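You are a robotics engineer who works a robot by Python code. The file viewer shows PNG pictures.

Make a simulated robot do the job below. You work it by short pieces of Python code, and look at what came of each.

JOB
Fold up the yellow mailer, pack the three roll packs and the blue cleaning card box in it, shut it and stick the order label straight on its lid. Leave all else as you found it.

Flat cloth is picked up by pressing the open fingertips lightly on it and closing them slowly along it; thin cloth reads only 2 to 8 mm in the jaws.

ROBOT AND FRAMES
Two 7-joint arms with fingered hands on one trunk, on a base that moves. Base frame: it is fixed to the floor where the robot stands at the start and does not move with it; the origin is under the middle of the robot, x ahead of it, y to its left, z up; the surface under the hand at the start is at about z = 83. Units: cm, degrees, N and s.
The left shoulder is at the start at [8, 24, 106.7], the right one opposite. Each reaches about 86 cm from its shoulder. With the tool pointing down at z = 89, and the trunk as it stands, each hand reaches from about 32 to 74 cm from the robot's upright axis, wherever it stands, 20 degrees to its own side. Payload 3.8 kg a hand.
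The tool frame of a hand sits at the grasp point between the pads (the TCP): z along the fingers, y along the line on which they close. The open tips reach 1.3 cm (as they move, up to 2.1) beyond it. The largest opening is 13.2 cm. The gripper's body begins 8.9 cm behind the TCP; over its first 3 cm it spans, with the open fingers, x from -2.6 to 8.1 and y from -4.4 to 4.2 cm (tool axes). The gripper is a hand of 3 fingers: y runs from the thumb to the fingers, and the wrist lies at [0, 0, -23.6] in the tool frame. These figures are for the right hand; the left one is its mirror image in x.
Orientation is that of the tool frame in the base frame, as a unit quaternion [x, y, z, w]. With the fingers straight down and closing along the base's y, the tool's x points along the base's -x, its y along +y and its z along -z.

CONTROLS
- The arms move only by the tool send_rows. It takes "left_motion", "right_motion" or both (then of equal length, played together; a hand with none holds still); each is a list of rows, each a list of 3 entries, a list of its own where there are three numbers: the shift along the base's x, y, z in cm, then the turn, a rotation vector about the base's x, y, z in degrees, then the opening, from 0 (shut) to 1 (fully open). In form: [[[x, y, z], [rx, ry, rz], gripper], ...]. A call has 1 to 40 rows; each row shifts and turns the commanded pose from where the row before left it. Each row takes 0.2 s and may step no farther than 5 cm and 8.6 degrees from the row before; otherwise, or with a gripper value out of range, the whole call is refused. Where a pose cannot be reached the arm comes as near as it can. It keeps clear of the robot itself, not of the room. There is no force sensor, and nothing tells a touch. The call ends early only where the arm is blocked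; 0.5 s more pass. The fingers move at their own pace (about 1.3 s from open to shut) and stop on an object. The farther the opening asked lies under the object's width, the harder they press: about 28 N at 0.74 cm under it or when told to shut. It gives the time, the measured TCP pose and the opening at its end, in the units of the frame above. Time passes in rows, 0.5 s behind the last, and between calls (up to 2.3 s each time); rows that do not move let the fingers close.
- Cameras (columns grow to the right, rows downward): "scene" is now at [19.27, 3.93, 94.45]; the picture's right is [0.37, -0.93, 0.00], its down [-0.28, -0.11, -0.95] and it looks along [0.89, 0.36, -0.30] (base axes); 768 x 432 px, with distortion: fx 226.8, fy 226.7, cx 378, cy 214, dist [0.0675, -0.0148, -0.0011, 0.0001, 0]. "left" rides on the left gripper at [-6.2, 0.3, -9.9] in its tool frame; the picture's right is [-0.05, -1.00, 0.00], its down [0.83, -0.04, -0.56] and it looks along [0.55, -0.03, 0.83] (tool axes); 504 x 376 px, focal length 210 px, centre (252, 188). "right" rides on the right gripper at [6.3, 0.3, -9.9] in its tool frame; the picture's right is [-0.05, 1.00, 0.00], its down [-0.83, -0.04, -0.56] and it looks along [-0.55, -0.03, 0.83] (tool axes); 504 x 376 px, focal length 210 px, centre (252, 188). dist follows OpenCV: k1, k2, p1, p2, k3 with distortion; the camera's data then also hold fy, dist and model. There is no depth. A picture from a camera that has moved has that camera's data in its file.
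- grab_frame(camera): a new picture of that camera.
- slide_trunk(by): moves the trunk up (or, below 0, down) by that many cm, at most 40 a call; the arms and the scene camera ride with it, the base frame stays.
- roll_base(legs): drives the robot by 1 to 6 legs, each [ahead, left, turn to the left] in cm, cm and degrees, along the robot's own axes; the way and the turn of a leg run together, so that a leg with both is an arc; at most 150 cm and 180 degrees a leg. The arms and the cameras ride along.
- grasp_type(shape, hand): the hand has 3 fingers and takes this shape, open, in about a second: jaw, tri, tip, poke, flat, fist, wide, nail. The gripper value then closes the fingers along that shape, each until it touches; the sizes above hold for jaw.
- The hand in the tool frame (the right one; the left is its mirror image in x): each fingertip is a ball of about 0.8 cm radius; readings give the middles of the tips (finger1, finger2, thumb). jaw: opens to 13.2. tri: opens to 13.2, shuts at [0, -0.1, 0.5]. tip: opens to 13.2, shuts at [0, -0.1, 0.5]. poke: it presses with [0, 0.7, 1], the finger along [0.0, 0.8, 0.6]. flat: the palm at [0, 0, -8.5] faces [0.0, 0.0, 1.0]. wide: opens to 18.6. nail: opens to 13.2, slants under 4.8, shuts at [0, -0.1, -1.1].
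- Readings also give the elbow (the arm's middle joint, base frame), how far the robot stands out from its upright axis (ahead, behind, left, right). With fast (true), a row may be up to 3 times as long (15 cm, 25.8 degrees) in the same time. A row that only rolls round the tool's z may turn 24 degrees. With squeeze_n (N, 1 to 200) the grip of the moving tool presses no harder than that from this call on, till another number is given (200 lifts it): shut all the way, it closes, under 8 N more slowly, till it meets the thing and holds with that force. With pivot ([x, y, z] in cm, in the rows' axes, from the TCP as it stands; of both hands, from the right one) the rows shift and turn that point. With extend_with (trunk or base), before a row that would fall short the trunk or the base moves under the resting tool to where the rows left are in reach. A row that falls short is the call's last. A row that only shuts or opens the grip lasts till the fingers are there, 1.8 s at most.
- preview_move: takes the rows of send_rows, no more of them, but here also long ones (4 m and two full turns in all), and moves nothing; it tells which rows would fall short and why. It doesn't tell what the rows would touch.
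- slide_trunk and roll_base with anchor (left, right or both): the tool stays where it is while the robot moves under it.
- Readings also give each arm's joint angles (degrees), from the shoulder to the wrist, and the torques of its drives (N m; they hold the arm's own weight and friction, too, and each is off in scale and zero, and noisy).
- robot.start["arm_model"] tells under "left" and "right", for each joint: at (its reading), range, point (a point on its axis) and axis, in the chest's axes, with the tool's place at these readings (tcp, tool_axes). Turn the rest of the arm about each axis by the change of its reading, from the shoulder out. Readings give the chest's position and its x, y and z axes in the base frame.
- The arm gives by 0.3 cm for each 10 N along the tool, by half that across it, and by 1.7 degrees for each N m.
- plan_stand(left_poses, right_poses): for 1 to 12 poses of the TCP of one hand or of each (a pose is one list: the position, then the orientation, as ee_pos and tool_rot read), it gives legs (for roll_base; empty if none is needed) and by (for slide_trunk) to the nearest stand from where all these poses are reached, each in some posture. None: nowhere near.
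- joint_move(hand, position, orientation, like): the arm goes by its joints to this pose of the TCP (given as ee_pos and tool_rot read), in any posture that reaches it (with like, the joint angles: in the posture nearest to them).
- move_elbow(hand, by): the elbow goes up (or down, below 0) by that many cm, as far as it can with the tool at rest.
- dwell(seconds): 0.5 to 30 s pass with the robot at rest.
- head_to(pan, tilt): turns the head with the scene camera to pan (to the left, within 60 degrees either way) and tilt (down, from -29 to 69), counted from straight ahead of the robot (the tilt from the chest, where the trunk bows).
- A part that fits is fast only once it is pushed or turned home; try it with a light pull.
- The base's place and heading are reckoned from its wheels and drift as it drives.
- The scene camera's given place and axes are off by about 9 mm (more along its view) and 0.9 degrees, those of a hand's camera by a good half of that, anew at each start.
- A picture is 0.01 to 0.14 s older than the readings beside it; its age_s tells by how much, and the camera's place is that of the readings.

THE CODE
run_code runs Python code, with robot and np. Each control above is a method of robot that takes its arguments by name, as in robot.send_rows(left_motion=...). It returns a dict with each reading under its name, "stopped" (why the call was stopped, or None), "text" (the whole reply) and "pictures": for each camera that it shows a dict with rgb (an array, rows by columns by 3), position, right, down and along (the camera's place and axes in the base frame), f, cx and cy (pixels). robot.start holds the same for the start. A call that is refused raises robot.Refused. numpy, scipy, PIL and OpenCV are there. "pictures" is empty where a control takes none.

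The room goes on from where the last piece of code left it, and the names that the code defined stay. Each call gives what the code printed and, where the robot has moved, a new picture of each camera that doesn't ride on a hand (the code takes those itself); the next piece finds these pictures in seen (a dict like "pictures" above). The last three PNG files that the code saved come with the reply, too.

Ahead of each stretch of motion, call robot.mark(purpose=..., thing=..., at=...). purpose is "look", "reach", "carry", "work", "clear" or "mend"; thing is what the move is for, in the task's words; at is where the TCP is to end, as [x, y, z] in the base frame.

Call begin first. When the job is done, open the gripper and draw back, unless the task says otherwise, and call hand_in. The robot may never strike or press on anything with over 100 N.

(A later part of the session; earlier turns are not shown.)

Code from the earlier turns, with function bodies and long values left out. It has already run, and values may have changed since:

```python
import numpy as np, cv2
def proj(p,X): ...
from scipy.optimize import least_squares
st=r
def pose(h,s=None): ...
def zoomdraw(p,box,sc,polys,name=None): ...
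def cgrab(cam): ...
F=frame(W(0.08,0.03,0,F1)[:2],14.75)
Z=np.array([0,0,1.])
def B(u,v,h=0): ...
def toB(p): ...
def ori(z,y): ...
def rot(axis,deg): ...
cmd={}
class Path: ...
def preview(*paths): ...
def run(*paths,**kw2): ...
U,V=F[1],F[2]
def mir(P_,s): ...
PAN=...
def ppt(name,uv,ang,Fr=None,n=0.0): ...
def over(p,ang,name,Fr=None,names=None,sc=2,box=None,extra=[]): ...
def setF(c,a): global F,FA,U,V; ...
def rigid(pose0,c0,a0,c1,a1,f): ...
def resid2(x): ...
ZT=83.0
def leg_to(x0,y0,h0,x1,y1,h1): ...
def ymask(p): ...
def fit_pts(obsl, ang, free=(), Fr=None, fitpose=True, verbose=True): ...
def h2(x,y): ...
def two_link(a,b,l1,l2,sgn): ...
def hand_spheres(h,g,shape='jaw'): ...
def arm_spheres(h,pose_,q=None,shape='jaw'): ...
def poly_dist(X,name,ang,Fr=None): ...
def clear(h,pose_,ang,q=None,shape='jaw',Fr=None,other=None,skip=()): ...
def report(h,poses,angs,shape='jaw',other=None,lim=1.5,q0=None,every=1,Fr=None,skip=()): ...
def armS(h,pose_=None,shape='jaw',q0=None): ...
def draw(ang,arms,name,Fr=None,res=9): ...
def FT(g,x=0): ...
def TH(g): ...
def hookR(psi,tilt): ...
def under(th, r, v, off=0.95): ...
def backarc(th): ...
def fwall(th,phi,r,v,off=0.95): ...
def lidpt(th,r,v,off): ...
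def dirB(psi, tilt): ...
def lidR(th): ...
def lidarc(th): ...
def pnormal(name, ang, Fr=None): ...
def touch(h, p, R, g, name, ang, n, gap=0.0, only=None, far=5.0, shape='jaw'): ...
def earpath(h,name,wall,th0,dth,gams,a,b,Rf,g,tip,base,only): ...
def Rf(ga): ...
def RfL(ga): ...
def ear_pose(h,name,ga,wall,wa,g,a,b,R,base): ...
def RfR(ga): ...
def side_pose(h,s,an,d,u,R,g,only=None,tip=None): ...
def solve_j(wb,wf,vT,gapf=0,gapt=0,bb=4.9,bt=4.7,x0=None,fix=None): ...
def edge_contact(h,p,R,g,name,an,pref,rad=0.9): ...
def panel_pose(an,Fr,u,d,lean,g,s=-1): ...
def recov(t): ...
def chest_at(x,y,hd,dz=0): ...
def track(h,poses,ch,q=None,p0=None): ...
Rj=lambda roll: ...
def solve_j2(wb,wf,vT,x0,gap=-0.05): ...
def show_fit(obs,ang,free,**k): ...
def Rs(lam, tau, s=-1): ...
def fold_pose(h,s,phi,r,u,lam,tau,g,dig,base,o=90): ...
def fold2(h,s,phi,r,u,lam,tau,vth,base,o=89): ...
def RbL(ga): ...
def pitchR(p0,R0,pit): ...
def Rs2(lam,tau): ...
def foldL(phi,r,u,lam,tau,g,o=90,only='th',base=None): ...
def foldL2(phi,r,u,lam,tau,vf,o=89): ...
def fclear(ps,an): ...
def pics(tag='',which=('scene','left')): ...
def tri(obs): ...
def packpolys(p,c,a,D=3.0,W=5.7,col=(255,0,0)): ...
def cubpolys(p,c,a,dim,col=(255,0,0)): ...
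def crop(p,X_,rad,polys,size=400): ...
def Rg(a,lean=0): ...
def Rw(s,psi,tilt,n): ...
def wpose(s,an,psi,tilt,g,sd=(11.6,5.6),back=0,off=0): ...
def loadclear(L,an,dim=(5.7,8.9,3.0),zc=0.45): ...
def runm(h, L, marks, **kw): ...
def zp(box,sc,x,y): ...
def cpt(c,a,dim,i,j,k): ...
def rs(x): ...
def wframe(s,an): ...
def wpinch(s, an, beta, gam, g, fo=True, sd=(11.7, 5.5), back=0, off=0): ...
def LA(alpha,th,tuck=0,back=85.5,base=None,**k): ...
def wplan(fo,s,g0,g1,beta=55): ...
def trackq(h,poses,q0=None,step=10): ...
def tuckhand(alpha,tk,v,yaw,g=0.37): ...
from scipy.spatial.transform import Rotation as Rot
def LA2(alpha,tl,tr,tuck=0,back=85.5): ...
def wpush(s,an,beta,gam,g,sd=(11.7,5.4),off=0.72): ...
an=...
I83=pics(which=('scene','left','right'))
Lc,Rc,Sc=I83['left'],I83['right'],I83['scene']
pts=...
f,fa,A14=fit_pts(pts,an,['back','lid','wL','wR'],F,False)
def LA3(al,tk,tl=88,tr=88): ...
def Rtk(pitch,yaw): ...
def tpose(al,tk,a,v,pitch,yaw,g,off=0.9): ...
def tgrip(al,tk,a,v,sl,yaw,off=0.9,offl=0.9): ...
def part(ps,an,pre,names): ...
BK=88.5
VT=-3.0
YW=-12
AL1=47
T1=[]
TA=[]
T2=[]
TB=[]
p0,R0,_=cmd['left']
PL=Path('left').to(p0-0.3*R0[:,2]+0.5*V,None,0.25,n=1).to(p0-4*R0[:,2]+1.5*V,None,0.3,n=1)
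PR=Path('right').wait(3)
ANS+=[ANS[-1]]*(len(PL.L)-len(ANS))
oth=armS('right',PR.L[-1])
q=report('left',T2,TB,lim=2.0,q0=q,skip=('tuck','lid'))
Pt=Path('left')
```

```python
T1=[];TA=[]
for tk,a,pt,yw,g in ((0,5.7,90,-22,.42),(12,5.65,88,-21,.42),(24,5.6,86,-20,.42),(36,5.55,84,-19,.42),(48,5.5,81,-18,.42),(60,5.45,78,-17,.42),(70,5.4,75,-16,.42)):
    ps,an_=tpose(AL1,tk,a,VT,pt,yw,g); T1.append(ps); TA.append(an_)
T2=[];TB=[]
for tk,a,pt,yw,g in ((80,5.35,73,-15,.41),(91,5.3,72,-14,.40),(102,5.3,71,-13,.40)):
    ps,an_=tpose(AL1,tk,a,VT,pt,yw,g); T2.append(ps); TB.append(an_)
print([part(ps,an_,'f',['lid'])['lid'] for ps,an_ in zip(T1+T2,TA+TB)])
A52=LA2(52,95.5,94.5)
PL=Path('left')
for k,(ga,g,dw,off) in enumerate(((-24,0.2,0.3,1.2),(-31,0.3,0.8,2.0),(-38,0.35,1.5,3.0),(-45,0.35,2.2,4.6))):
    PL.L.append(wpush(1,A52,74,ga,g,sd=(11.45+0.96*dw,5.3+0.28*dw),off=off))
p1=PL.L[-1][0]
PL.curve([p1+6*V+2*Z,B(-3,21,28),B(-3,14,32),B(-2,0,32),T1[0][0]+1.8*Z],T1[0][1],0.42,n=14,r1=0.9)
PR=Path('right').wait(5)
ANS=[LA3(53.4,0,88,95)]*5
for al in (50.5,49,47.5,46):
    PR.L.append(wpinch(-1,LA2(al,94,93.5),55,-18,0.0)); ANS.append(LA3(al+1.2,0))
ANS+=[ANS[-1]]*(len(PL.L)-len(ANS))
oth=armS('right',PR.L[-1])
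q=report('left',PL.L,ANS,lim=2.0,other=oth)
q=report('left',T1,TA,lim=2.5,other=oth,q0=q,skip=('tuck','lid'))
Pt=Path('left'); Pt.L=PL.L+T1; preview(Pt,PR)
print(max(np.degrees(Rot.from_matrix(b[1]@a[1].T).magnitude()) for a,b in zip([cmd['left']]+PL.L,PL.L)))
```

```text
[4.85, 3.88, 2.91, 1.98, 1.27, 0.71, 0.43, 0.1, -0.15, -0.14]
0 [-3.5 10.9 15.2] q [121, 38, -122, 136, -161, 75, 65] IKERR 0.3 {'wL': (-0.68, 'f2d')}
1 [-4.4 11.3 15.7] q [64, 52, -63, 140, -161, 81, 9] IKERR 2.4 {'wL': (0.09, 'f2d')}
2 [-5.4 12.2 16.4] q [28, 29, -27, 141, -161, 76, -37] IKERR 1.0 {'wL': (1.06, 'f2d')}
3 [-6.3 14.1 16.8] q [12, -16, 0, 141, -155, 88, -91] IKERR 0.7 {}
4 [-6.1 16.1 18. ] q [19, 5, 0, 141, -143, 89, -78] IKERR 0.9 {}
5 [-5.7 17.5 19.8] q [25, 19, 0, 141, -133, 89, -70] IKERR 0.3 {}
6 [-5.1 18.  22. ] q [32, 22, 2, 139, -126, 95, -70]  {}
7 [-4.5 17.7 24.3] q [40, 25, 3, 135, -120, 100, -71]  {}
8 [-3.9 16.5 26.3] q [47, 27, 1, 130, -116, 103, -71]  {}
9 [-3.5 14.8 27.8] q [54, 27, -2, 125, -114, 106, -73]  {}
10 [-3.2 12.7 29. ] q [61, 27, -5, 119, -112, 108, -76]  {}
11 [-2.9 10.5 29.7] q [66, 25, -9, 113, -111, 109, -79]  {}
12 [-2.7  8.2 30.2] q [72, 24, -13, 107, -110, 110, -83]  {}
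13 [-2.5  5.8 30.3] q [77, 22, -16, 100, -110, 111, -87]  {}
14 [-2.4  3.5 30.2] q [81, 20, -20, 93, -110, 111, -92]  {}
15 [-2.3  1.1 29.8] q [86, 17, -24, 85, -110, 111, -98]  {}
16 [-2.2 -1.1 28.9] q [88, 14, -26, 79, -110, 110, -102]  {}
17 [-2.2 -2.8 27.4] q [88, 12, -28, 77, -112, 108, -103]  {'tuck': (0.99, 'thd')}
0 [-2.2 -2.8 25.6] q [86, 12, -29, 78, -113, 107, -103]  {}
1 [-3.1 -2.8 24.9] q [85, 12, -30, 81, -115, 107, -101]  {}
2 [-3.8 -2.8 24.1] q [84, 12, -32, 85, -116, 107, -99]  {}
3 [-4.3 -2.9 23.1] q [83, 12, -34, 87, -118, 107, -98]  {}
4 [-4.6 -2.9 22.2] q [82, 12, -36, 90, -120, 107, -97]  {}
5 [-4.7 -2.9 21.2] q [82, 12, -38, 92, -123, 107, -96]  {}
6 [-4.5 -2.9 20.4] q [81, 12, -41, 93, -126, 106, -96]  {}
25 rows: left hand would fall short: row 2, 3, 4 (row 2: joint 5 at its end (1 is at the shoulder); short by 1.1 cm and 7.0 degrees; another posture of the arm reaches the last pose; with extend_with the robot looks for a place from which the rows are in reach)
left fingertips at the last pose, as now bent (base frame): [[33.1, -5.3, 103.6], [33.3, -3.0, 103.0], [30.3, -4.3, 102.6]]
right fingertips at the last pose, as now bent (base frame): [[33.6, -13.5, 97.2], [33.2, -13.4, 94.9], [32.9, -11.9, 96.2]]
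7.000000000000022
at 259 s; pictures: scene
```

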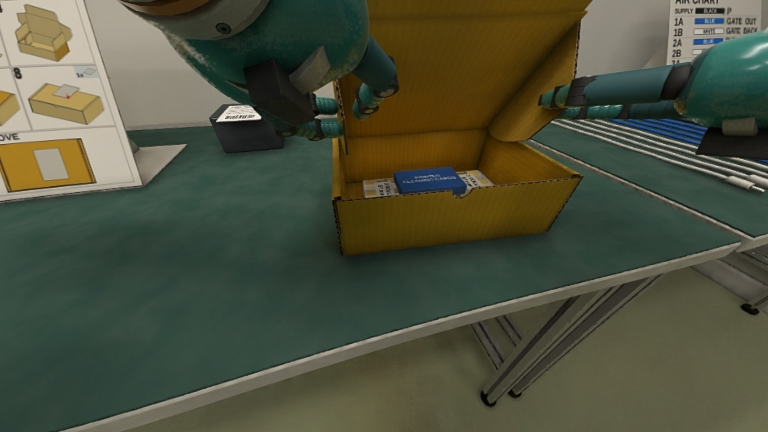

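```python
def exitpath(steps):
    P_=Path('left')
    for be,ga,g,s_,d_,off in steps: P_.L.append(wpush(1,A52,be,ga,g,sd=(s_,d_),off=off))
    return P_
steps=[(80,-19,0.18,11.6,5.7,1.4),(86,-21,0.22,11.9,6.9,1.9),(92,-24,0.25,12.3,8.3,2.8),(97,-27,0.27,12.8,9.0,5.0)]
PL=exitpath(steps); p1=PL.L[-1][0]
PL.curve([p1+5*V+1.5*Z,B(-3,21,27),B(-3,14,32),B(-2,0,32),T1[0][0]+1.8*Z],T1[0][1],0.42,n=13,r1=0.9)
ANS=[LA3(53.4,0,92,95)]+[LA3(53.4,0,88,95)]*4+[LA3(al+1.2,0) for al in (50.5,49,47.5,46)]
ANS+=[ANS[-1]]*(len(PL.L)-len(ANS))
q=report('left',PL.L,ANS,lim=2.0,other=oth)
Pt=Path('left'); Pt.L=PL.L+T1; preview(Pt,PR)
print(max(np.degrees(Rot.from_matrix(b[1]@a[1].T).magnitude()) for a,b in zip([cmd['left']]+PL.L,PL.L)))
```

```text
0 [-3.5 11.1 14.8] q [75, 44, -72, 134, -156, 92, 18]  {'wL': (-0.04, 'f2d')}
1 [-4.6 11.3 14.5] q [74, 47, -68, 135, -150, 88, 18]  {'wL': (0.12, 'f1d')}
2 [-6.  11.9 14.1] q [72, 51, -65, 137, -144, 82, 17]  {'wL': (0.83, 'f1d')}
3 [-7.  14.  14.2] q [69, 58, -62, 140, -138, 74, 15]  {'wL': (1.29, 'thd')}
4 [-6.7 16.1 15.7] q [71, 66, -60, 140, -129, 66, 4]  {'wL': (1.95, 'thd')}
5 [-6.1 17.3 18. ] q [74, 71, -59, 138, -119, 61, -8]  {}
6 [-5.4 17.6 20.5] q [79, 74, -59, 135, -108, 59, -21]  {}
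7 [-4.7 17.2 23. ] q [83, 74, -58, 131, -98, 60, -34]  {}
8 [-4.1 16.  25.3] q [87, 71, -58, 125, -90, 62, -45]  {'tuck': (1.38, 'thd')}
9 [-3.6 14.2 27.2] q [91, 67, -58, 119, -85, 66, -54]  {'tuck': (1.52, 'thd')}
10 [-3.2 12.  28.6] q [94, 62, -58, 113, -82, 70, -62]  {}
11 [-2.9  9.6 29.6] q [97, 56, -59, 107, -80, 73, -70]  {}
12 [-2.6  7.  30.1] q [100, 51, -59, 100, -79, 76, -78]  {}
13 [-2.4  4.3 30.2] q [102, 45, -60, 93, -78, 79, -86]  {}
14 [-2.3  1.7 29.9] q [104, 39, -61, 86, -77, 81, -94]  {}
15 [-2.2 -0.8 29.1] q [106, 33, -63, 80, -78, 82, -100]  {}
16 [-2.2 -2.8 27.4] q [105, 30, -64, 77, -79, 81, -100]  {'tuck': (0.99, 'thd')}
25 rows: every row is in reach
left fingertips at the last pose, as now bent (base frame): [[33.1, -5.4, 103.6], [33.3, -3.0, 103.0], [30.3, -4.3, 102.6]]
right fingertips at the last pose, as now bent (base frame): [[33.6, -13.5, 97.2], [33.2, -13.4, 94.9], [32.9, -11.9, 96.2]]
7.3821283293171795
at 259 s; pictures: scene
```

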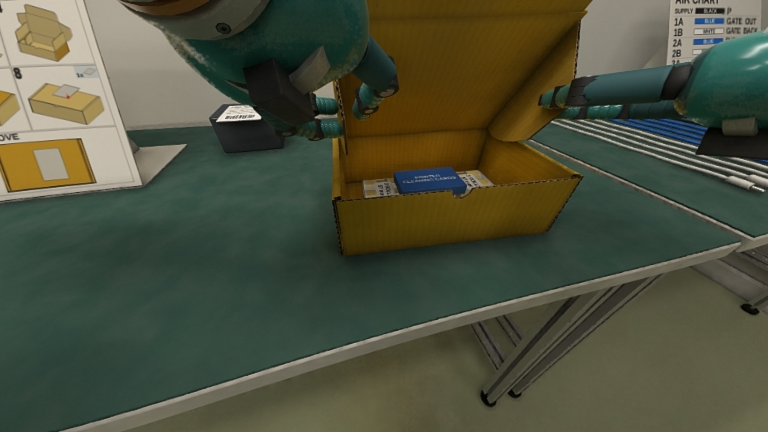

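```python
PL=exitpath(steps); p1=PL.L[-1][0]
PL.curve([p1+6*V+1.5*Z,B(-3,24,27),B(-3,15,34),B(-2,0,32.5),T1[0][0]+2.0*Z],T1[0][1],0.42,n=13,r1=0.9)
for al in (53.4,47): print([clear('left',ps,LA3(al,0))['tuck'][0] for ps in PL.L])
preview(PL,PR)
robot.mark(purpose='reach',thing='tuck flap of the mailer lid',at=T1[0][0].tolist())
r=run(PL,PR)
I84=pics(which=('scene','left','right'))
an=LA3(47,0,88,94)
over(I84['left'],an,'l.png'); over(I84['right'],an,'r.png'); over(I84['scene'],an,'s.png',box=(200,0,640,280),sc=3);
```

```text
[2.22, 2.73, 3.96, 6.45, 6.88, 6.47, 5.89, 4.61, 3.02, 1.69, 1.27, 1.73, 2.11, 2.04, 1.5, 0.42, -0.64]
[1.73, 2.29, 3.47, 4.79, 4.64, 4.65, 4.57, 3.79, 3.02, 2.83, 3.23, 3.84, 4.18, 4.1, 3.6, 2.65, 1.21]
25 rows: every row is in reach
left fingertips at the last pose, as now bent (base frame): [[35.4, -5.2, 110.5], [35.4, -3.0, 109.6], [32.5, -4.2, 110.1]]
right fingertips at the last pose, as now bent (base frame): [[33.6, -13.5, 97.2], [33.2, -13.4, 94.9], [32.9, -11.9, 96.2]]
t 264.6 rows 25 stopped: None
  left box [-2.15 -2.93 27.45] meas-cmd [ 0.07 -0.1  -0.12] drot [0.2 0.1 0. ] w 5.5 tips [[-1.17, 3.51, 0.54], [1.19, 3.46, 0.52], [-0.07, -3.74, 0.41]] q [105.3, 29.6, -62.7, 76.9, -79.8, 81.9, -99.8]
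  right box [ -3.85 -11.77  13.3 ] meas-cmd [-0.32  0.02  0.24] drot [-0.1 -0.   0.1] w 0.11 tips [[1.14, 0.81, 0.39], [-1.2, 0.76, 0.49], [0.02, -0.84, 0.43]] q [7.7, 48.1, -17.2, 130.1, 9.0, -29.6, 132.2]
at 265 s; pictures: scene, l.png, r.png, s.png
```

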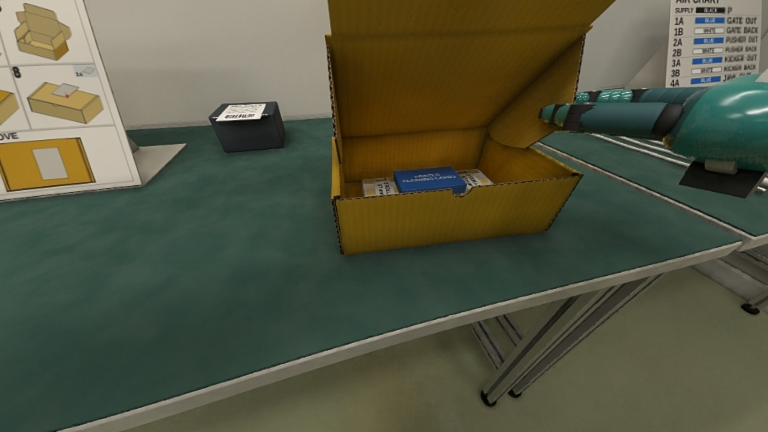

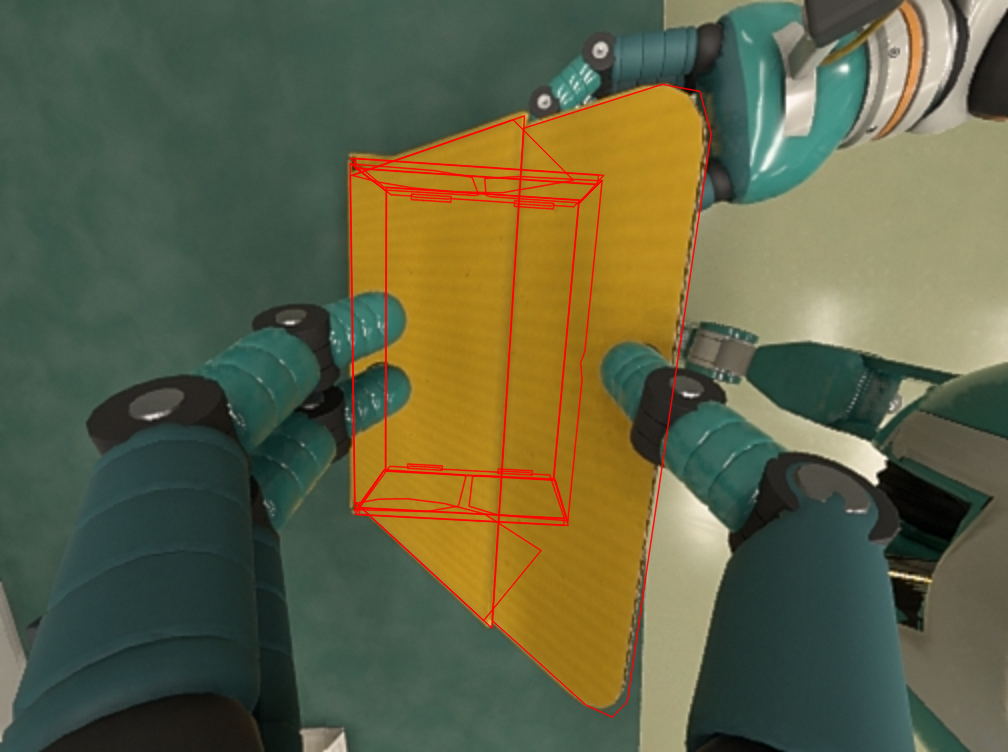

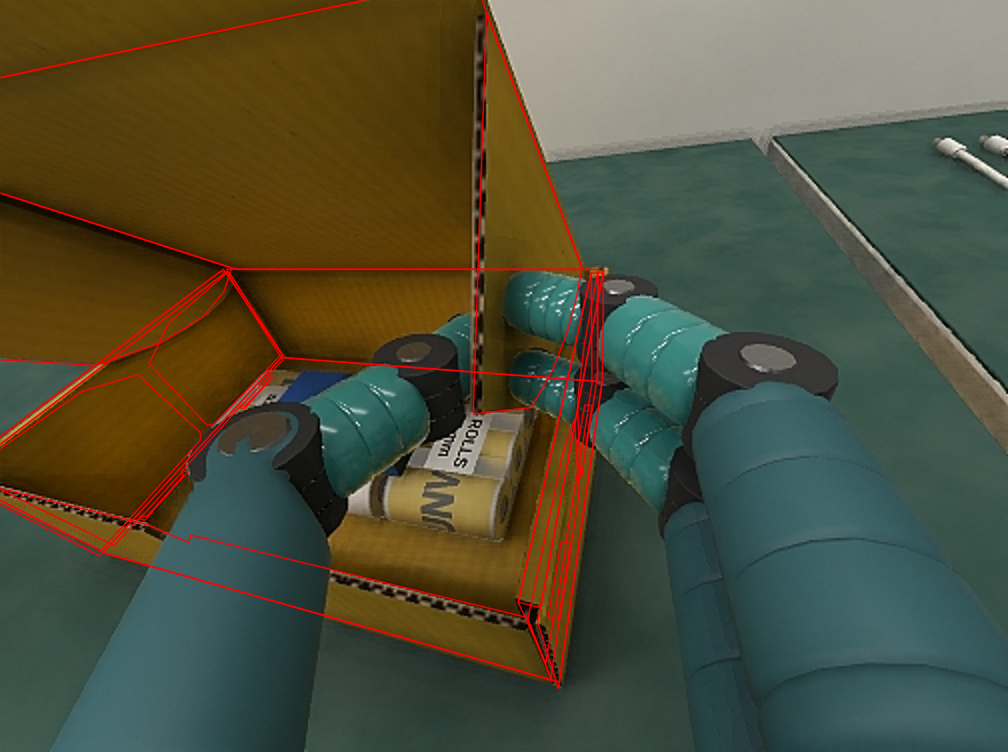

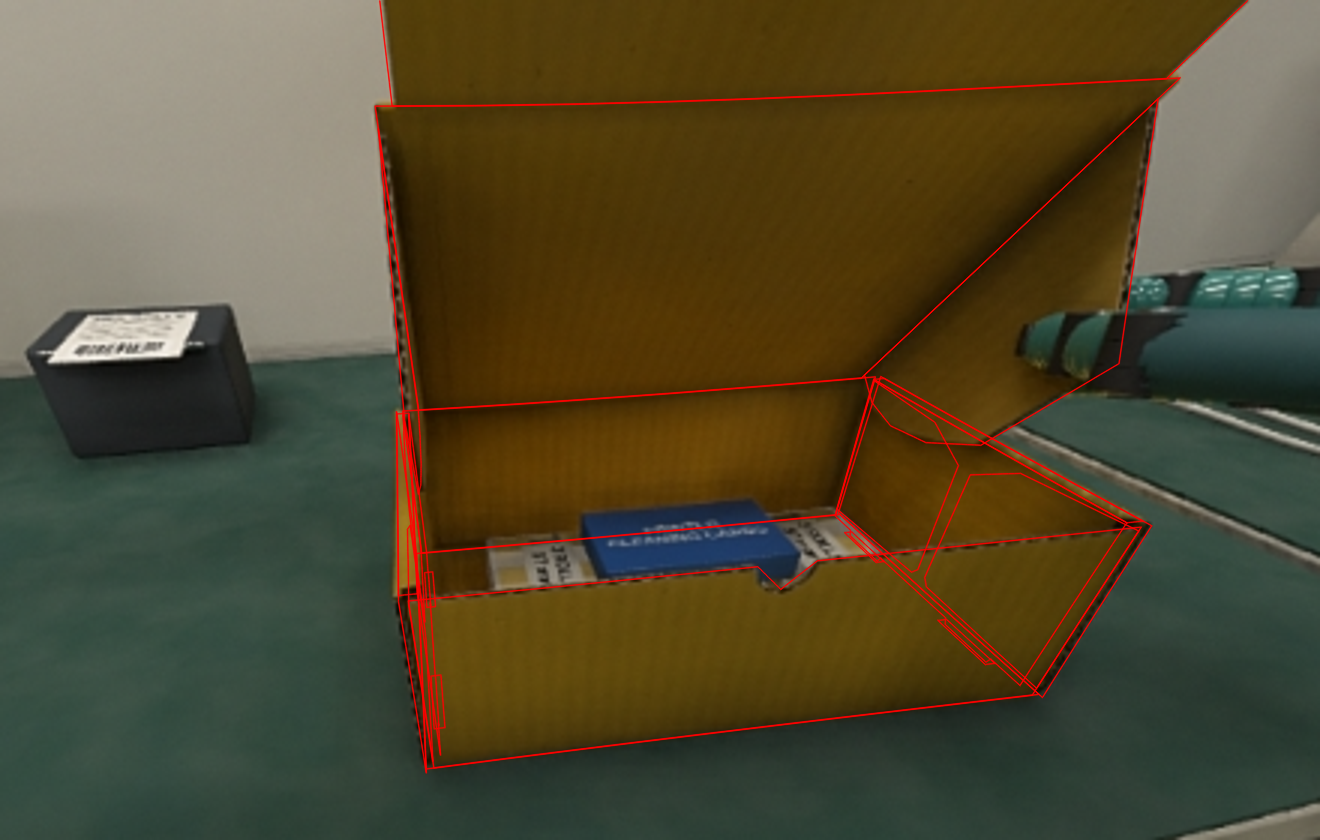

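```python
PL=Path('left').to(*T1[0],n=1)
for ps in T1[1:]: PL.to(*ps,n=1)
PL.wait(1)
robot.mark(purpose='work',thing='tuck flap of the mailer lid',at=T1[-1][0].tolist())
r=run(PL)
I85=pics(which=('scene','left','right'))
an=LA3(47,70,88,94)
over(I85['left'],an,'l.png'); over(I85['right'],an,'r.png'); over(I85['scene'],an,'s.png',box=(200,0,768,280),sc=2.6);
```

```text
t 266.5 rows 8 stopped: None
  left box [-4.47 -2.95 20.98] meas-cmd [ 0.08 -0.08  0.54] drot [-0.2  0.5 -0. ] w 5.5 tips [[-1.17, 3.51, 0.54], [1.19, 3.46, 0.52], [-0.01, -3.55, 0.34]] q [105.1, 29.2, -72.2, 93.9, -97.1, 76.9, -84.5]
  right box [ -3.67 -11.7   13.02] meas-cmd [-0.15  0.08 -0.04] drot [-0.3 -0.   0.1] w 0.0 tips [[1.15, 0.7, 0.41], [-1.2, 0.96, 0.64], [-0.02, -0.74, 0.39]] q [7.8, 47.7, -17.4, 129.6, 8.8, -29.3, 131.7]
at 267 s; pictures: scene, l.png, r.png, s.png
```

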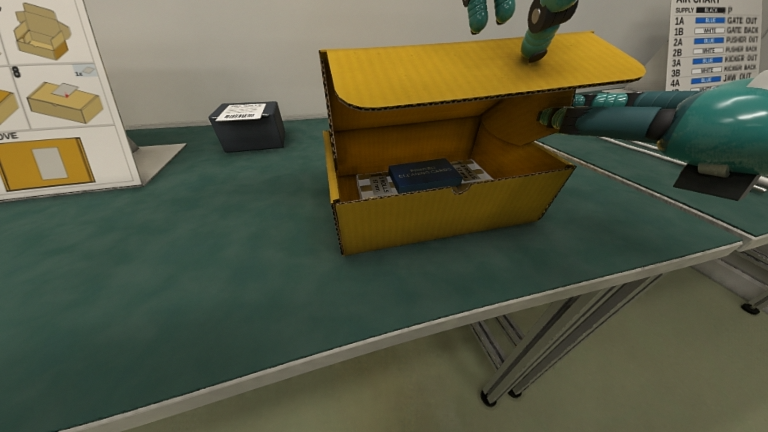

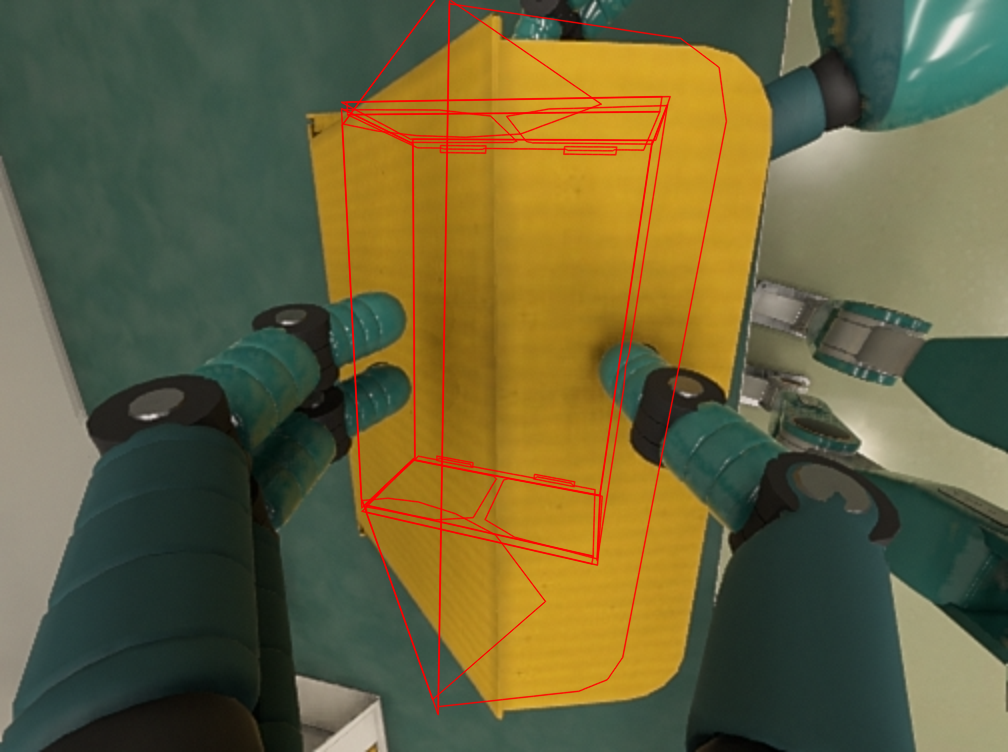

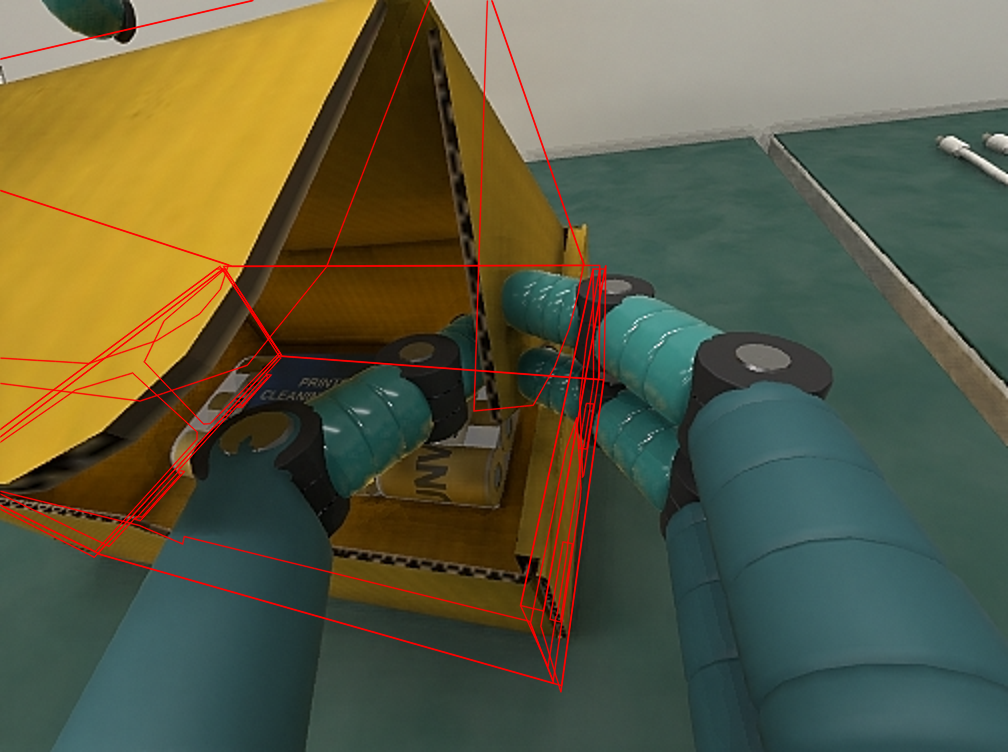

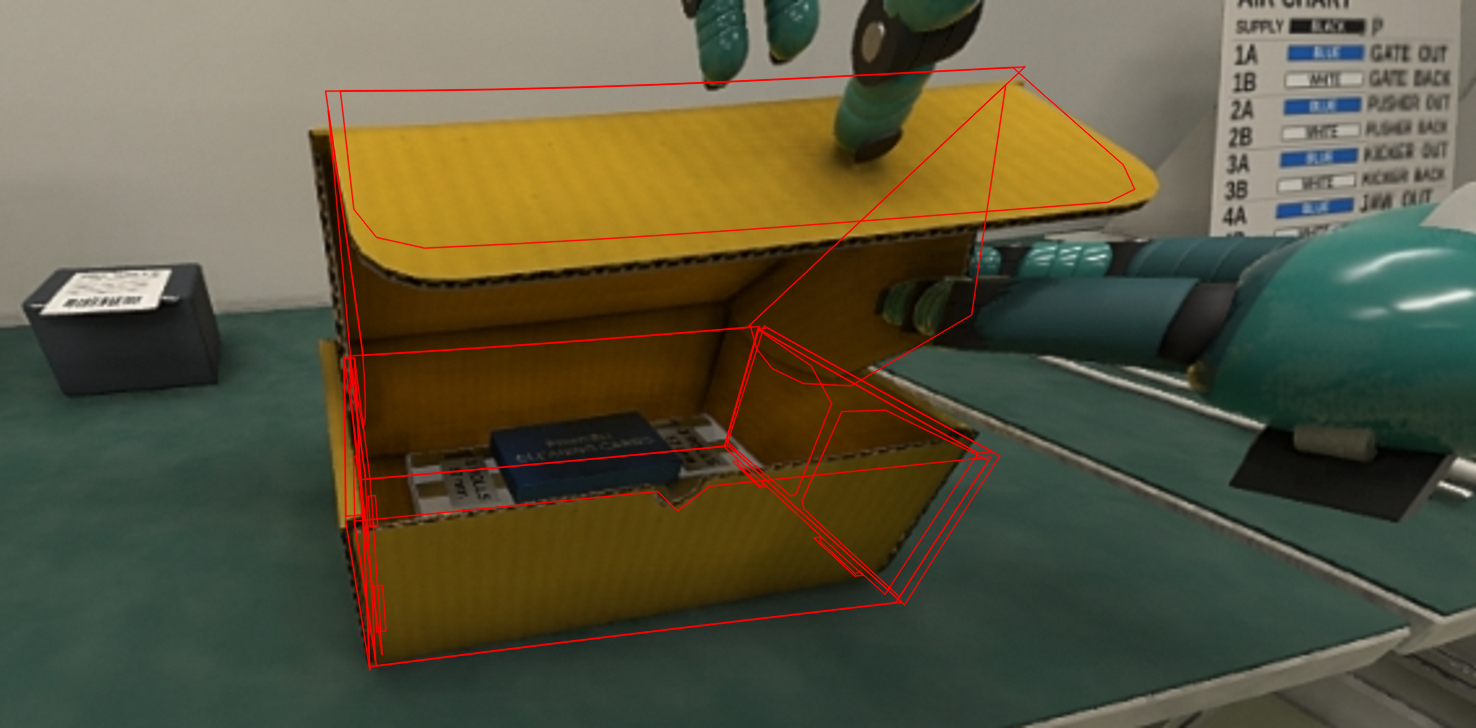

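```python
def ppt6(nm,uv,an,T,Fr=None):
    X=ppt(nm,uv,an,Fr); c=(Fr or F)[0]+ZT*Z
    return (X-c)@Rot.from_rotvec(np.radians(T[3]*U+T[4]*V+T[5]*Z)).as_matrix().T+c+T[0]*U+T[1]*V+T[2]*Z
def fit6(obs,an,free):
    def mk(x): return x[:6],{**an,**dict(zip(free,x[6:]))}
    def rs(x):
        T,a=mk(x); return np.concatenate([proj(p,ppt6(n,uv,a,T))[0]-np.array(px) for p,n,uv,px in obs])
    s=least_squares(rs,np.r_[np.zeros(6),[an[k] for k in free]],loss='soft_l1'); T,a=mk(s.x)
    print('T',T.round(2),{k:round(a[k],1) for k in free},'alpha',round(180-a['back']-a['lid'],1),'res',s.fun.round(1)); return T,a
def polys6(p,an,T):
    out=[]
    for nm in PAN:
        uv=np.array(PAN[nm][2]+PAN[nm][2][:1],float); uv=np.vstack([np.linspace(a,b,6) for a,b in zip(uv,uv[1:])])
        X=ppt6(nm,uv,an,T); X=X[(X-p['position'])@p['along']>1]
        if len(X)>1: out.append((proj(p,X),(255,0,0)))
    return out
Lc,Rc,Sc=I85['left'],I85['right'],I85['scene']; sz=lambda x,y: zp((200,0),2.6,x,y)
obs=[(Lc,'lid',(32.88,-12),h2(500,17)),(Lc,'lid',(32.88,12),h2(501,716)),(Lc,'oR',(8.53,-21.28),h2(308,115)),(Lc,'oL',(8.53,21.28),h2(359,534)),(Lc,'tuck',(40.46,-9.84),h2(771,108)),(Lc,'tuck',(40.46,9.84),h2(683,660)),
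 (Sc,'lid',(32.88,12),sz(310,130)),(Sc,'lid',(32.88,-12),sz(1022,82)),(Sc,'base',(-8.4,13.1),sz(372,666)),(Sc,'base',(-8.4,-13.1),sz(885,570)),(Sc,'oL',(-8.53,21.28),sz(340,526)),(Sc,'oR',(-8.53,-21.28),sz(978,434)),(Sc,'oL',(8.53,21.28),sz(320,341)),(Sc,'tuck',(40.46,9.84),sz(432,284)),(Sc,'tuck',(40.46,-9.84),sz(1135,208)),
 (Rc,'oR',(-8.53,-21.28),h2(537,558)),(Rc,'oR',(8.53,-21.28),h2(587,228)),(Rc,'base',(-8.4,-13.1),h2(563,636)),(Rc,'wR',(32.23,-12),h2(434,30)),(Rc,'wR',(29.82,-19.28),h2(493,420))]
T6,A15=fit6(obs,an,['back','lid','tuck','wR'])
print('base corners',[toB(x).round(1).tolist() for x in ppt6('base',[(-8.33,13.1),(-8.33,-13.1),(8.33,13.1),(8.33,-13.1)],A15,T6)])
def inpanel(nm,X,an,T):
    P_=ppt6(nm,[(0,0),(1,0),(0,1)],an,T); e1=P_[1]-P_[0]; e2=P_[2]-P_[0]; return np.array([(X-P_[0])@e1,(X-P_[0])@e2,(X-P_[0])@np.cross(e1,e2)]).round(2)
def tipsW(h):
    p_,R_=pose(h)[:2]; return [p_+R_@np.array(t) for t in st[h+'_fingertips']]
print('L thumb on tuck',inpanel('tuck',tipsW('left')[2],A15,T6)-[32.88,0,0],'L fingers on lid',[inpanel('lid',x,A15,T6)-[16.52,0,0] for x in tipsW('left')[:2]])
print('R tips on base',[inpanel('base',x,A15,T6) for x in tipsW('right')],'on wing',[inpanel('wR',x,A15,T6)-[16.52,-12,0] for x in tipsW('right')])
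zoomdraw(Sc,(200,0,768,280),2.6,polys6(Sc,A15,T6),'s.png'); zoomdraw(Rc,(0,0,504,376),2,polys6(Rc,A15,T6),'r.png')
print(st['left_joint torques'],st['right_joint torques'])
```

```text
T [ 0.79  0.55  0.86 -0.95 -2.92  3.53] {'back': np.float64(89.8), 'lid': np.float64(49.4), 'tuck': np.float64(57.2), 'wR': np.float64(89.6)} alpha 40.8 res [-5.1  0.8 -1.3  1.9 -1.   2.2  0.6  0.2  0.3  8.9 -1.1  3.1 -0.3  1.
  0.4  0.7 -1.2 -0.6 -0.6  0.6  0.5 -0.8  0.5 -2.4 -0.1  0.2  0.2  1.7
  4.2  0.5  1.8  3.9 -1.8 -0.1  1.1 -0.4  3.8 -0.8 -0.   2.7]
base corners [[-8.3, 13.1, 0.4], [-6.7, -13.0, 0.9], [8.3, 14.1, 1.3], [9.9, -12.0, 1.7]]
L thumb on tuck [ 3.61 -3.41 -1.26] L fingers on lid [array([15.22, -5.03, -3.25]), array([14.66, -2.75, -2.94])]
R tips on base [array([ -3.79, -12.85,  12.91]), array([ -4.08, -12.88,  10.55]), array([ -4.37, -11.37,  11.95])] on wing [array([12.28, -4.35, -0.82]), array([10.96, -6.33, -0.84]), array([12.1 , -5.45,  0.67])]
[12.66, 3.22, 5.1, -0.82, -0.05, -0.1, 0.2] [9.5, 7.14, 7.73, 7.98, -0.88, 2.05, 0.12]
at 267 s; pictures: s.png, r.png
```

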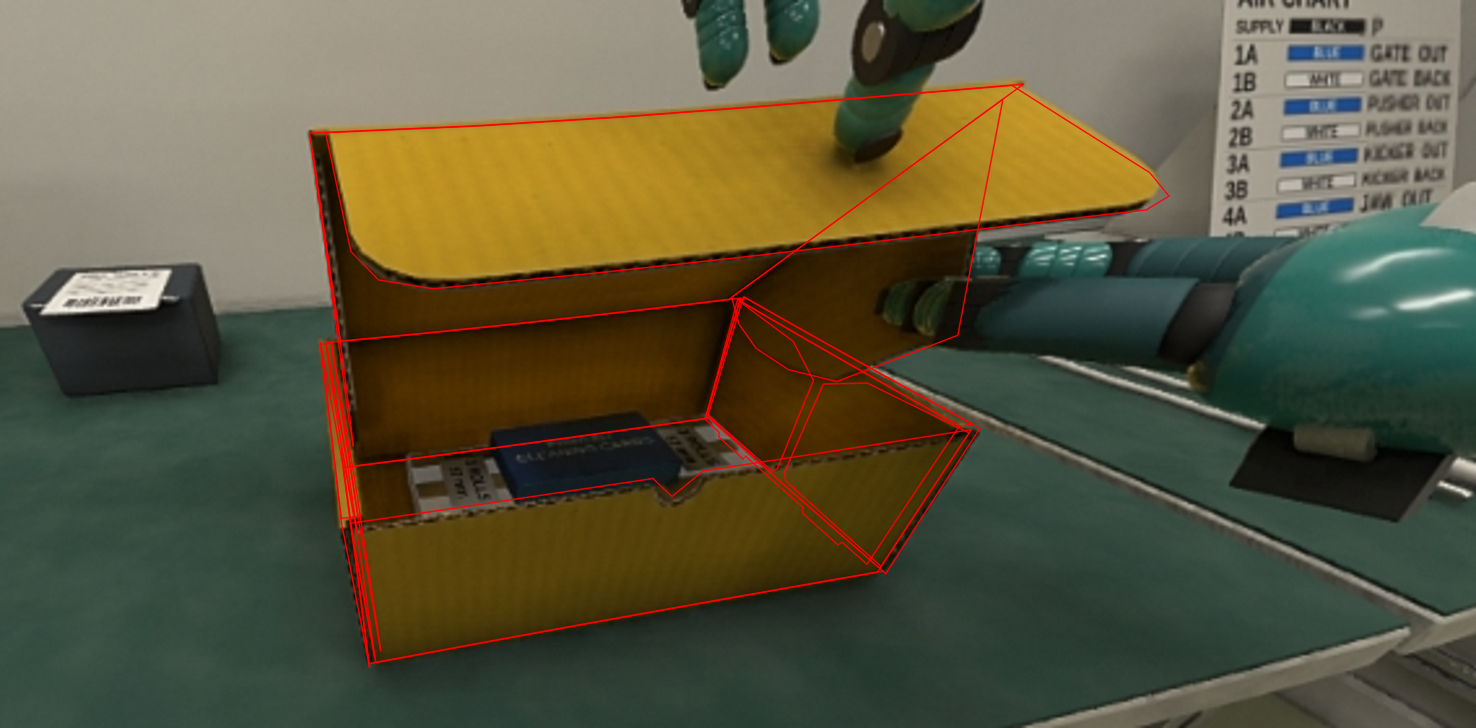

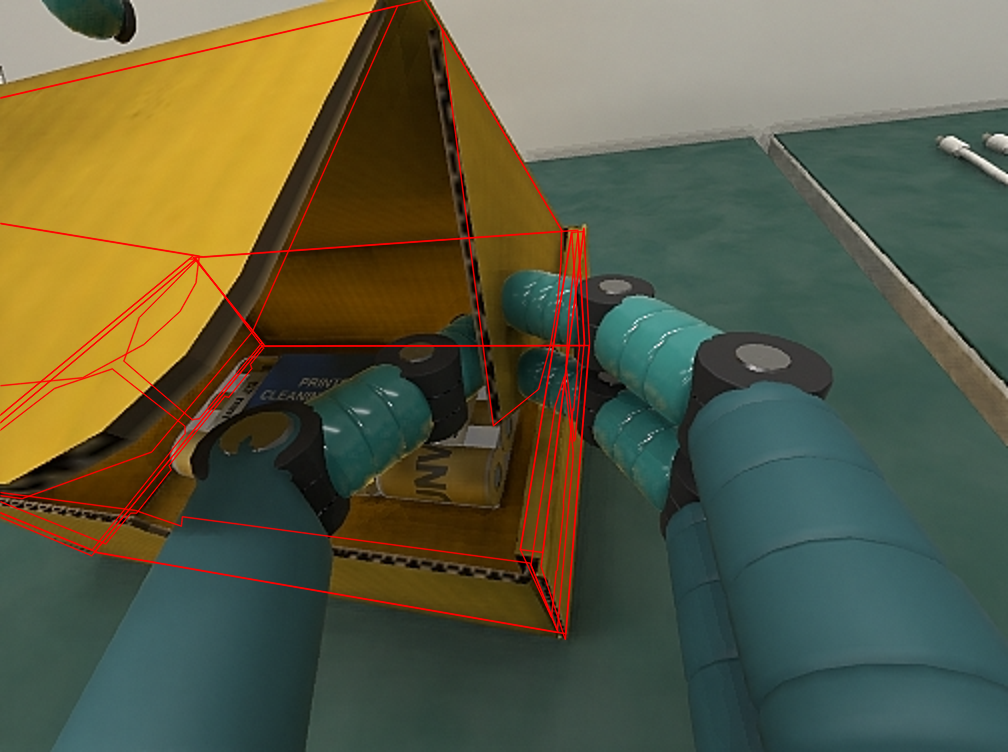

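```python
def tpose6(an,T,a,v,pitch,yaw,g,off=0.9):
    P_=ppt6('tuck',[(32.881+a,v),(33.881+a,v),(32.881+a,v+1)],an,T); n=-np.cross(P_[1]-P_[0],P_[2]-P_[0]); R=Rtk(pitch,yaw)
    return (P_[0]+off*n-R@TH(g),R,g)
print('fold mid',toB(ppt6('lid',(32.88,-3.4),A15,T6)[0]).round(2),'thumb now',toB(tipsW('left')[2]).round(2))
PL=Path('left')
for tk,a,pt,yw,g,off in ((58,4.3,80,-15,.48,1.1),(61,4.9,85,-14,.54,1.05),(68,5.1,89,-13,.60,0.95),(75,5.1,90,-12,.62,0.85),(81,5.1,90,-12,.62,0.8)):
    an_={**A15,'tuck':tk}; ps=tpose6(an_,T6,a,-3.4,pt,yw,g,off); PL.L.append(ps)
    th=ps[0]+ps[1]@TH(g); fi=ps[0]+ps[1]@FT(g,0)
    rel=toB(th)-toB(ppt('lid',(32.88,-3),LA3(47,0))[0])
    print(toB(ps[0]).round(1),'thumb',toB(th).round(1),'nominal a',round(np.hypot(rel[0],rel[2]),1),'fingers over lid',inpanel('lid',fi,A15,T6)[2],inpanel('lid',fi,LA3(47,0),np.zeros(6))[2])
report('left',PL.L,LA3(47,80),lim=3,other=armS('right'),skip=('tuck','lid'))
preview(PL)
```

```text
fold mid [-4.01 -2.81 19.78] thumb now [-7.83 -3.06 19.78]
[-4.5 -3.  20.5] thumb [-8.4 -3.1 19.3] nominal a 5.9 fingers over lid -2.85 -1.76
[-4.6 -3.  19.6] thumb [-8.9 -3.1 18.8] nominal a 6.5 fingers over lid -2.17 -1.25
[-4.1 -3.  18.6] thumb [-8.9 -3.1 18. ] nominal a 6.7 fingers over lid -1.61 -0.94
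[-3.6 -3.  17.8] thumb [-8.6 -3.1 17.4] nominal a 6.7 fingers over lid -1.3 -0.79
[-3.3 -3.  17.3] thumb [-8.3 -3.1 16.9] nominal a 6.7 fingers over lid -1.1 -0.67
0 [-4.5 -3.  20.5] q [105, 28, -71, 89, -93, 78, -88]  {}
1 [-4.6 -3.  19.6] q [103, 26, -71, 85, -89, 79, -91]  {}
2 [-4.1 -3.  18.6] q [102, 25, -71, 79, -86, 81, -95]  {}
3 [-3.6 -3.  17.8] q [102, 23, -71, 76, -85, 81, -97]  {}
4 [-3.3 -3.  17.3] q [102, 23, -71, 76, -85, 81, -98]  {}
5 rows: every row is in reach
left fingertips at the last pose, as now bent (base frame): [[36.4, -5.3, 100.1], [36.3, -3.0, 99.6], [29.3, -4.4, 99.9]]
at 267 s; pictures: scene
```

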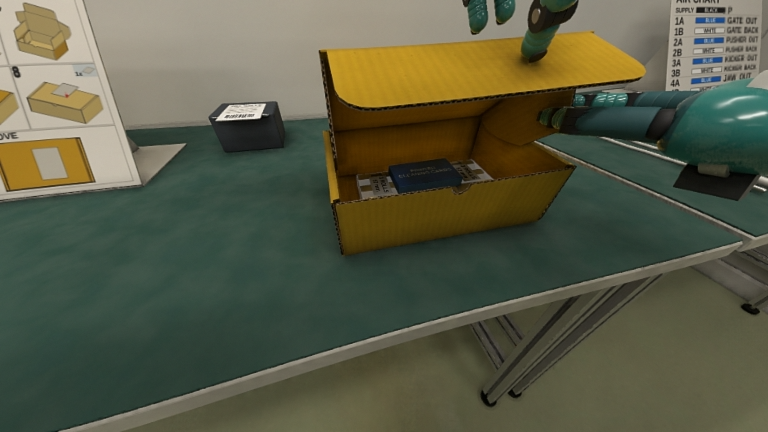

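```python
PL=Path('left')
for tk,a,pt,yw,g,off in ((58,4.3,79,-15,.50,1.1),(61,4.9,83,-14,.58,1.05),(68,5.1,86,-13,.65,0.95),(75,5.1,88,-12,.69,0.85),(81,5.1,88,-12,.69,0.8)):
    PL.L.append(tpose6({**A15,'tuck':tk},T6,a,-3.4,pt,yw,g,off))
robot.mark(purpose='work',thing='tuck flap of the mailer lid',at=PL.L[-1][0].tolist())
r=run(PL)
I86=pics(which=('scene','left','right'))
print(st['left_joint torques'],st['right_joint torques'])
Lc,Rc,Sc=I86['left'],I86['right'],I86['scene']
zoomdraw(Sc,(200,0,768,280),2.6,polys6(Sc,{**A15,'tuck':81},T6),'s.png');
```

```text
t 268.0 rows 5 stopped: None
  left box [-2.89 -2.93 17.67] meas-cmd [-0.    0.1   0.17] drot [ 0.2  0.5 -0.2] w 9.37 tips [[-1.17, 5.3, 0.54], [1.15, 5.35, 0.57], [0.04, -6.24, 0.27]] q [102.2, 23.4, -71.3, 76.0, -86.2, 81.2, -97.6]
  right box [ -3.66 -11.75  13.02] meas-cmd [-0.13  0.03 -0.04] drot [-0.4  0.2 -0.1] w 0.0 tips [[1.22, 0.72, 0.59], [-1.2, 0.96, 0.64], [-0.02, -0.74, 0.39]] q [7.9, 47.8, -17.4, 129.6, 8.9, -29.5, 131.7]
[14.05, 4.91, 5.68, -0.76, -0.43, -0.35, 0.18] [8.51, 7.64, 7.07, 8.08, -0.65, 1.82, 0.17]
at 269 s; pictures: scene, l.png, r.png, s.png
```

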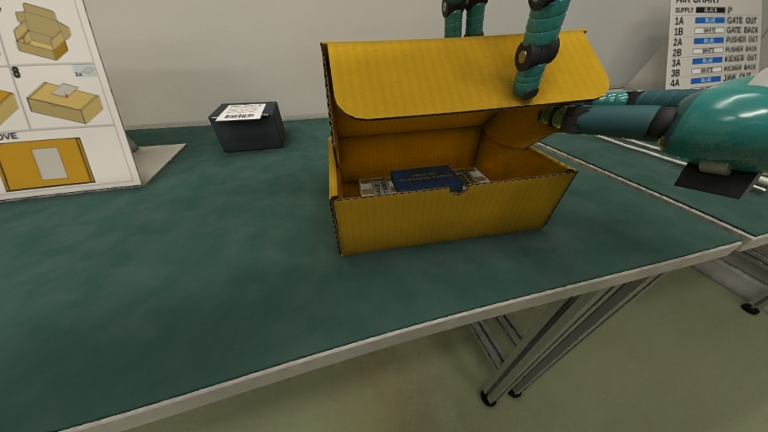

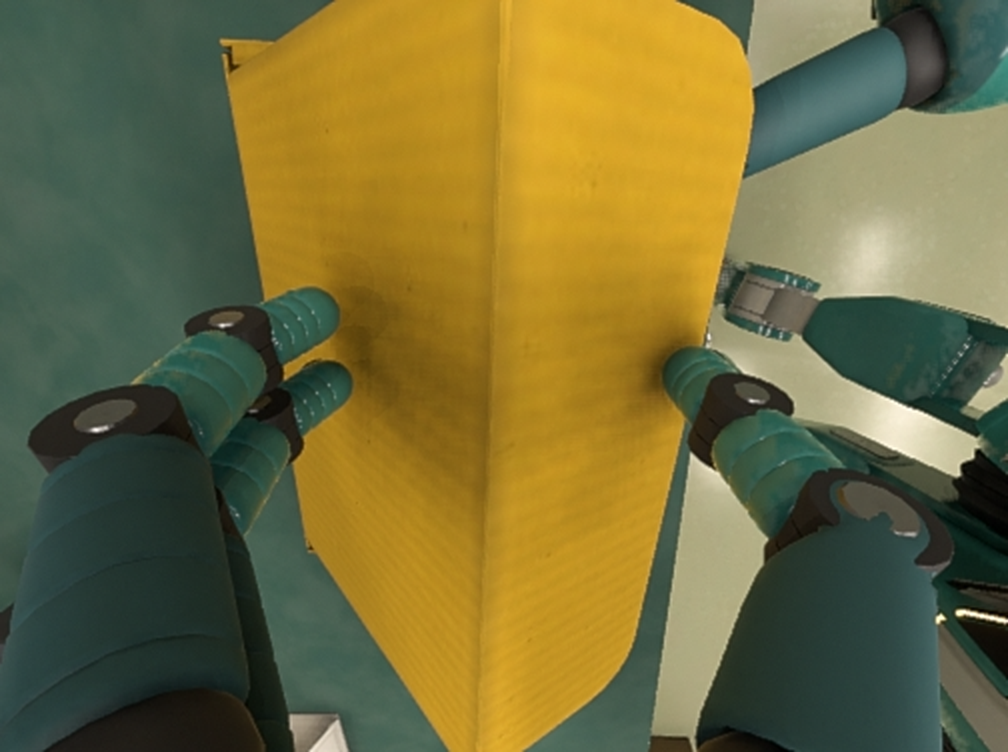

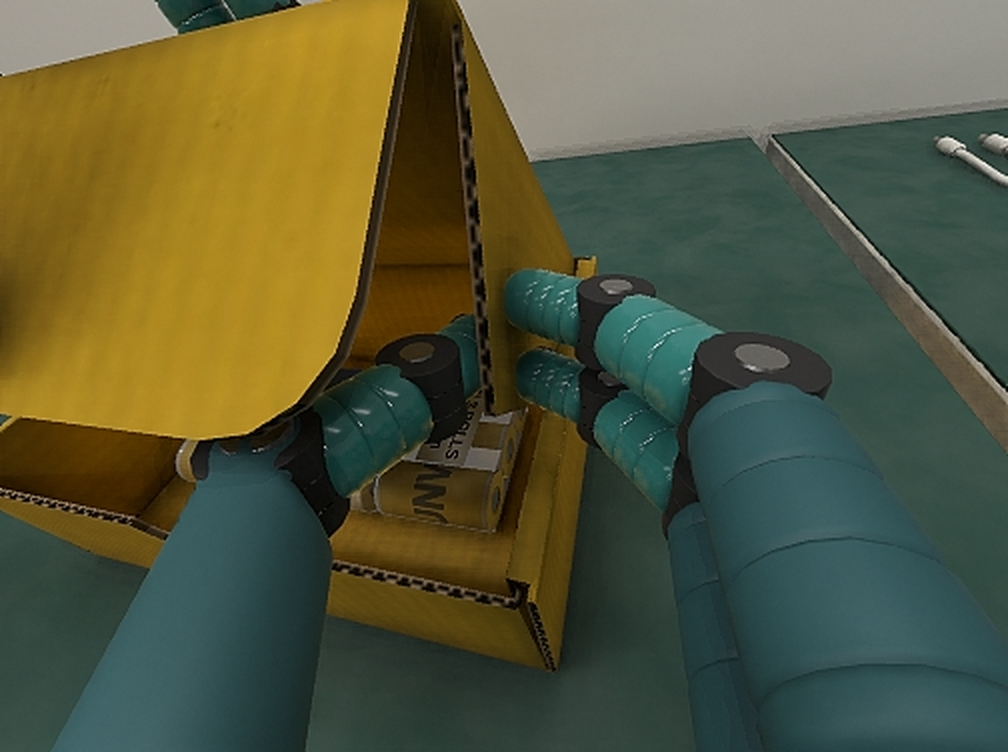

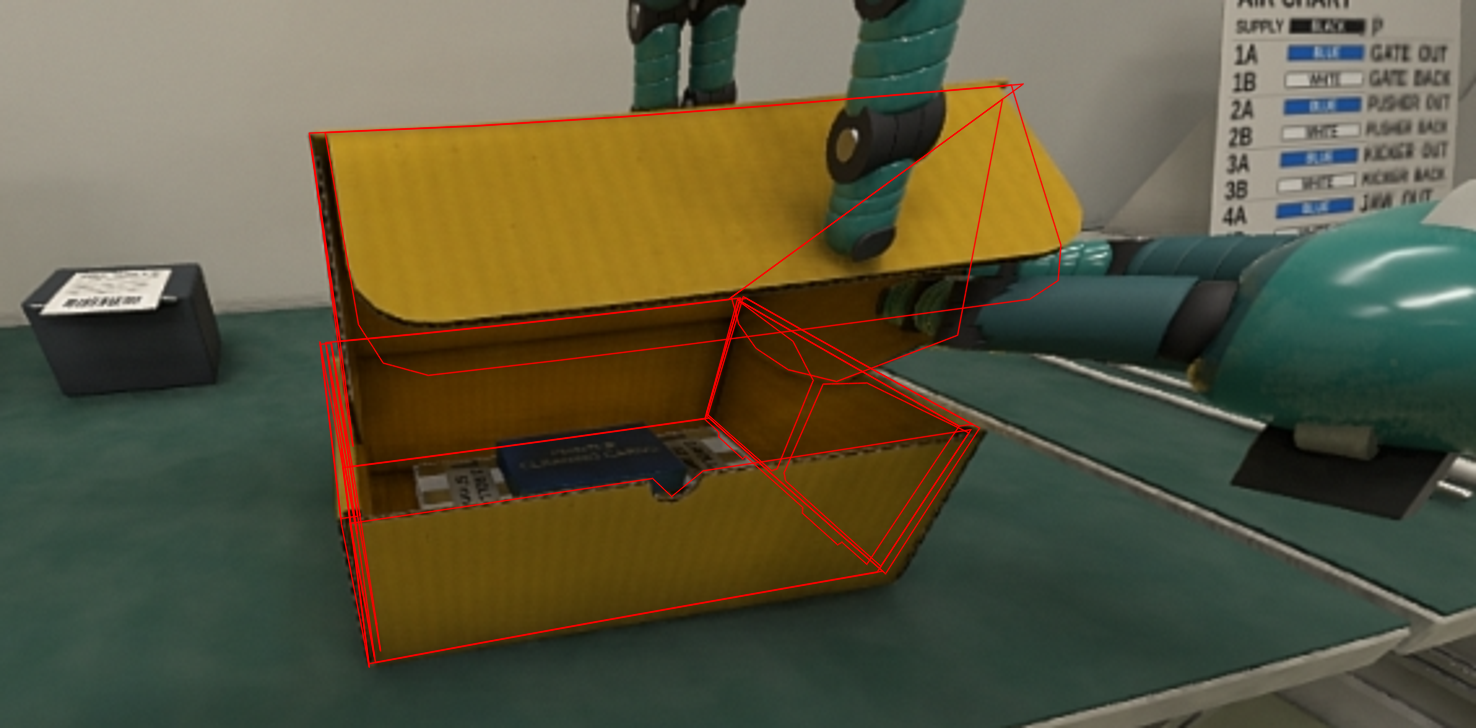

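```python
I87=pics(which=('left','right'))
Sc=cgrab('scene'); I87['scene']=Sc; Lc,Rc=I87['left'],I87['right']
zoomdraw(Sc,(290,0,690,280),3.6,[],'s.png');
```

```text
at 269 s; pictures: l.png, r.png, s.png
```

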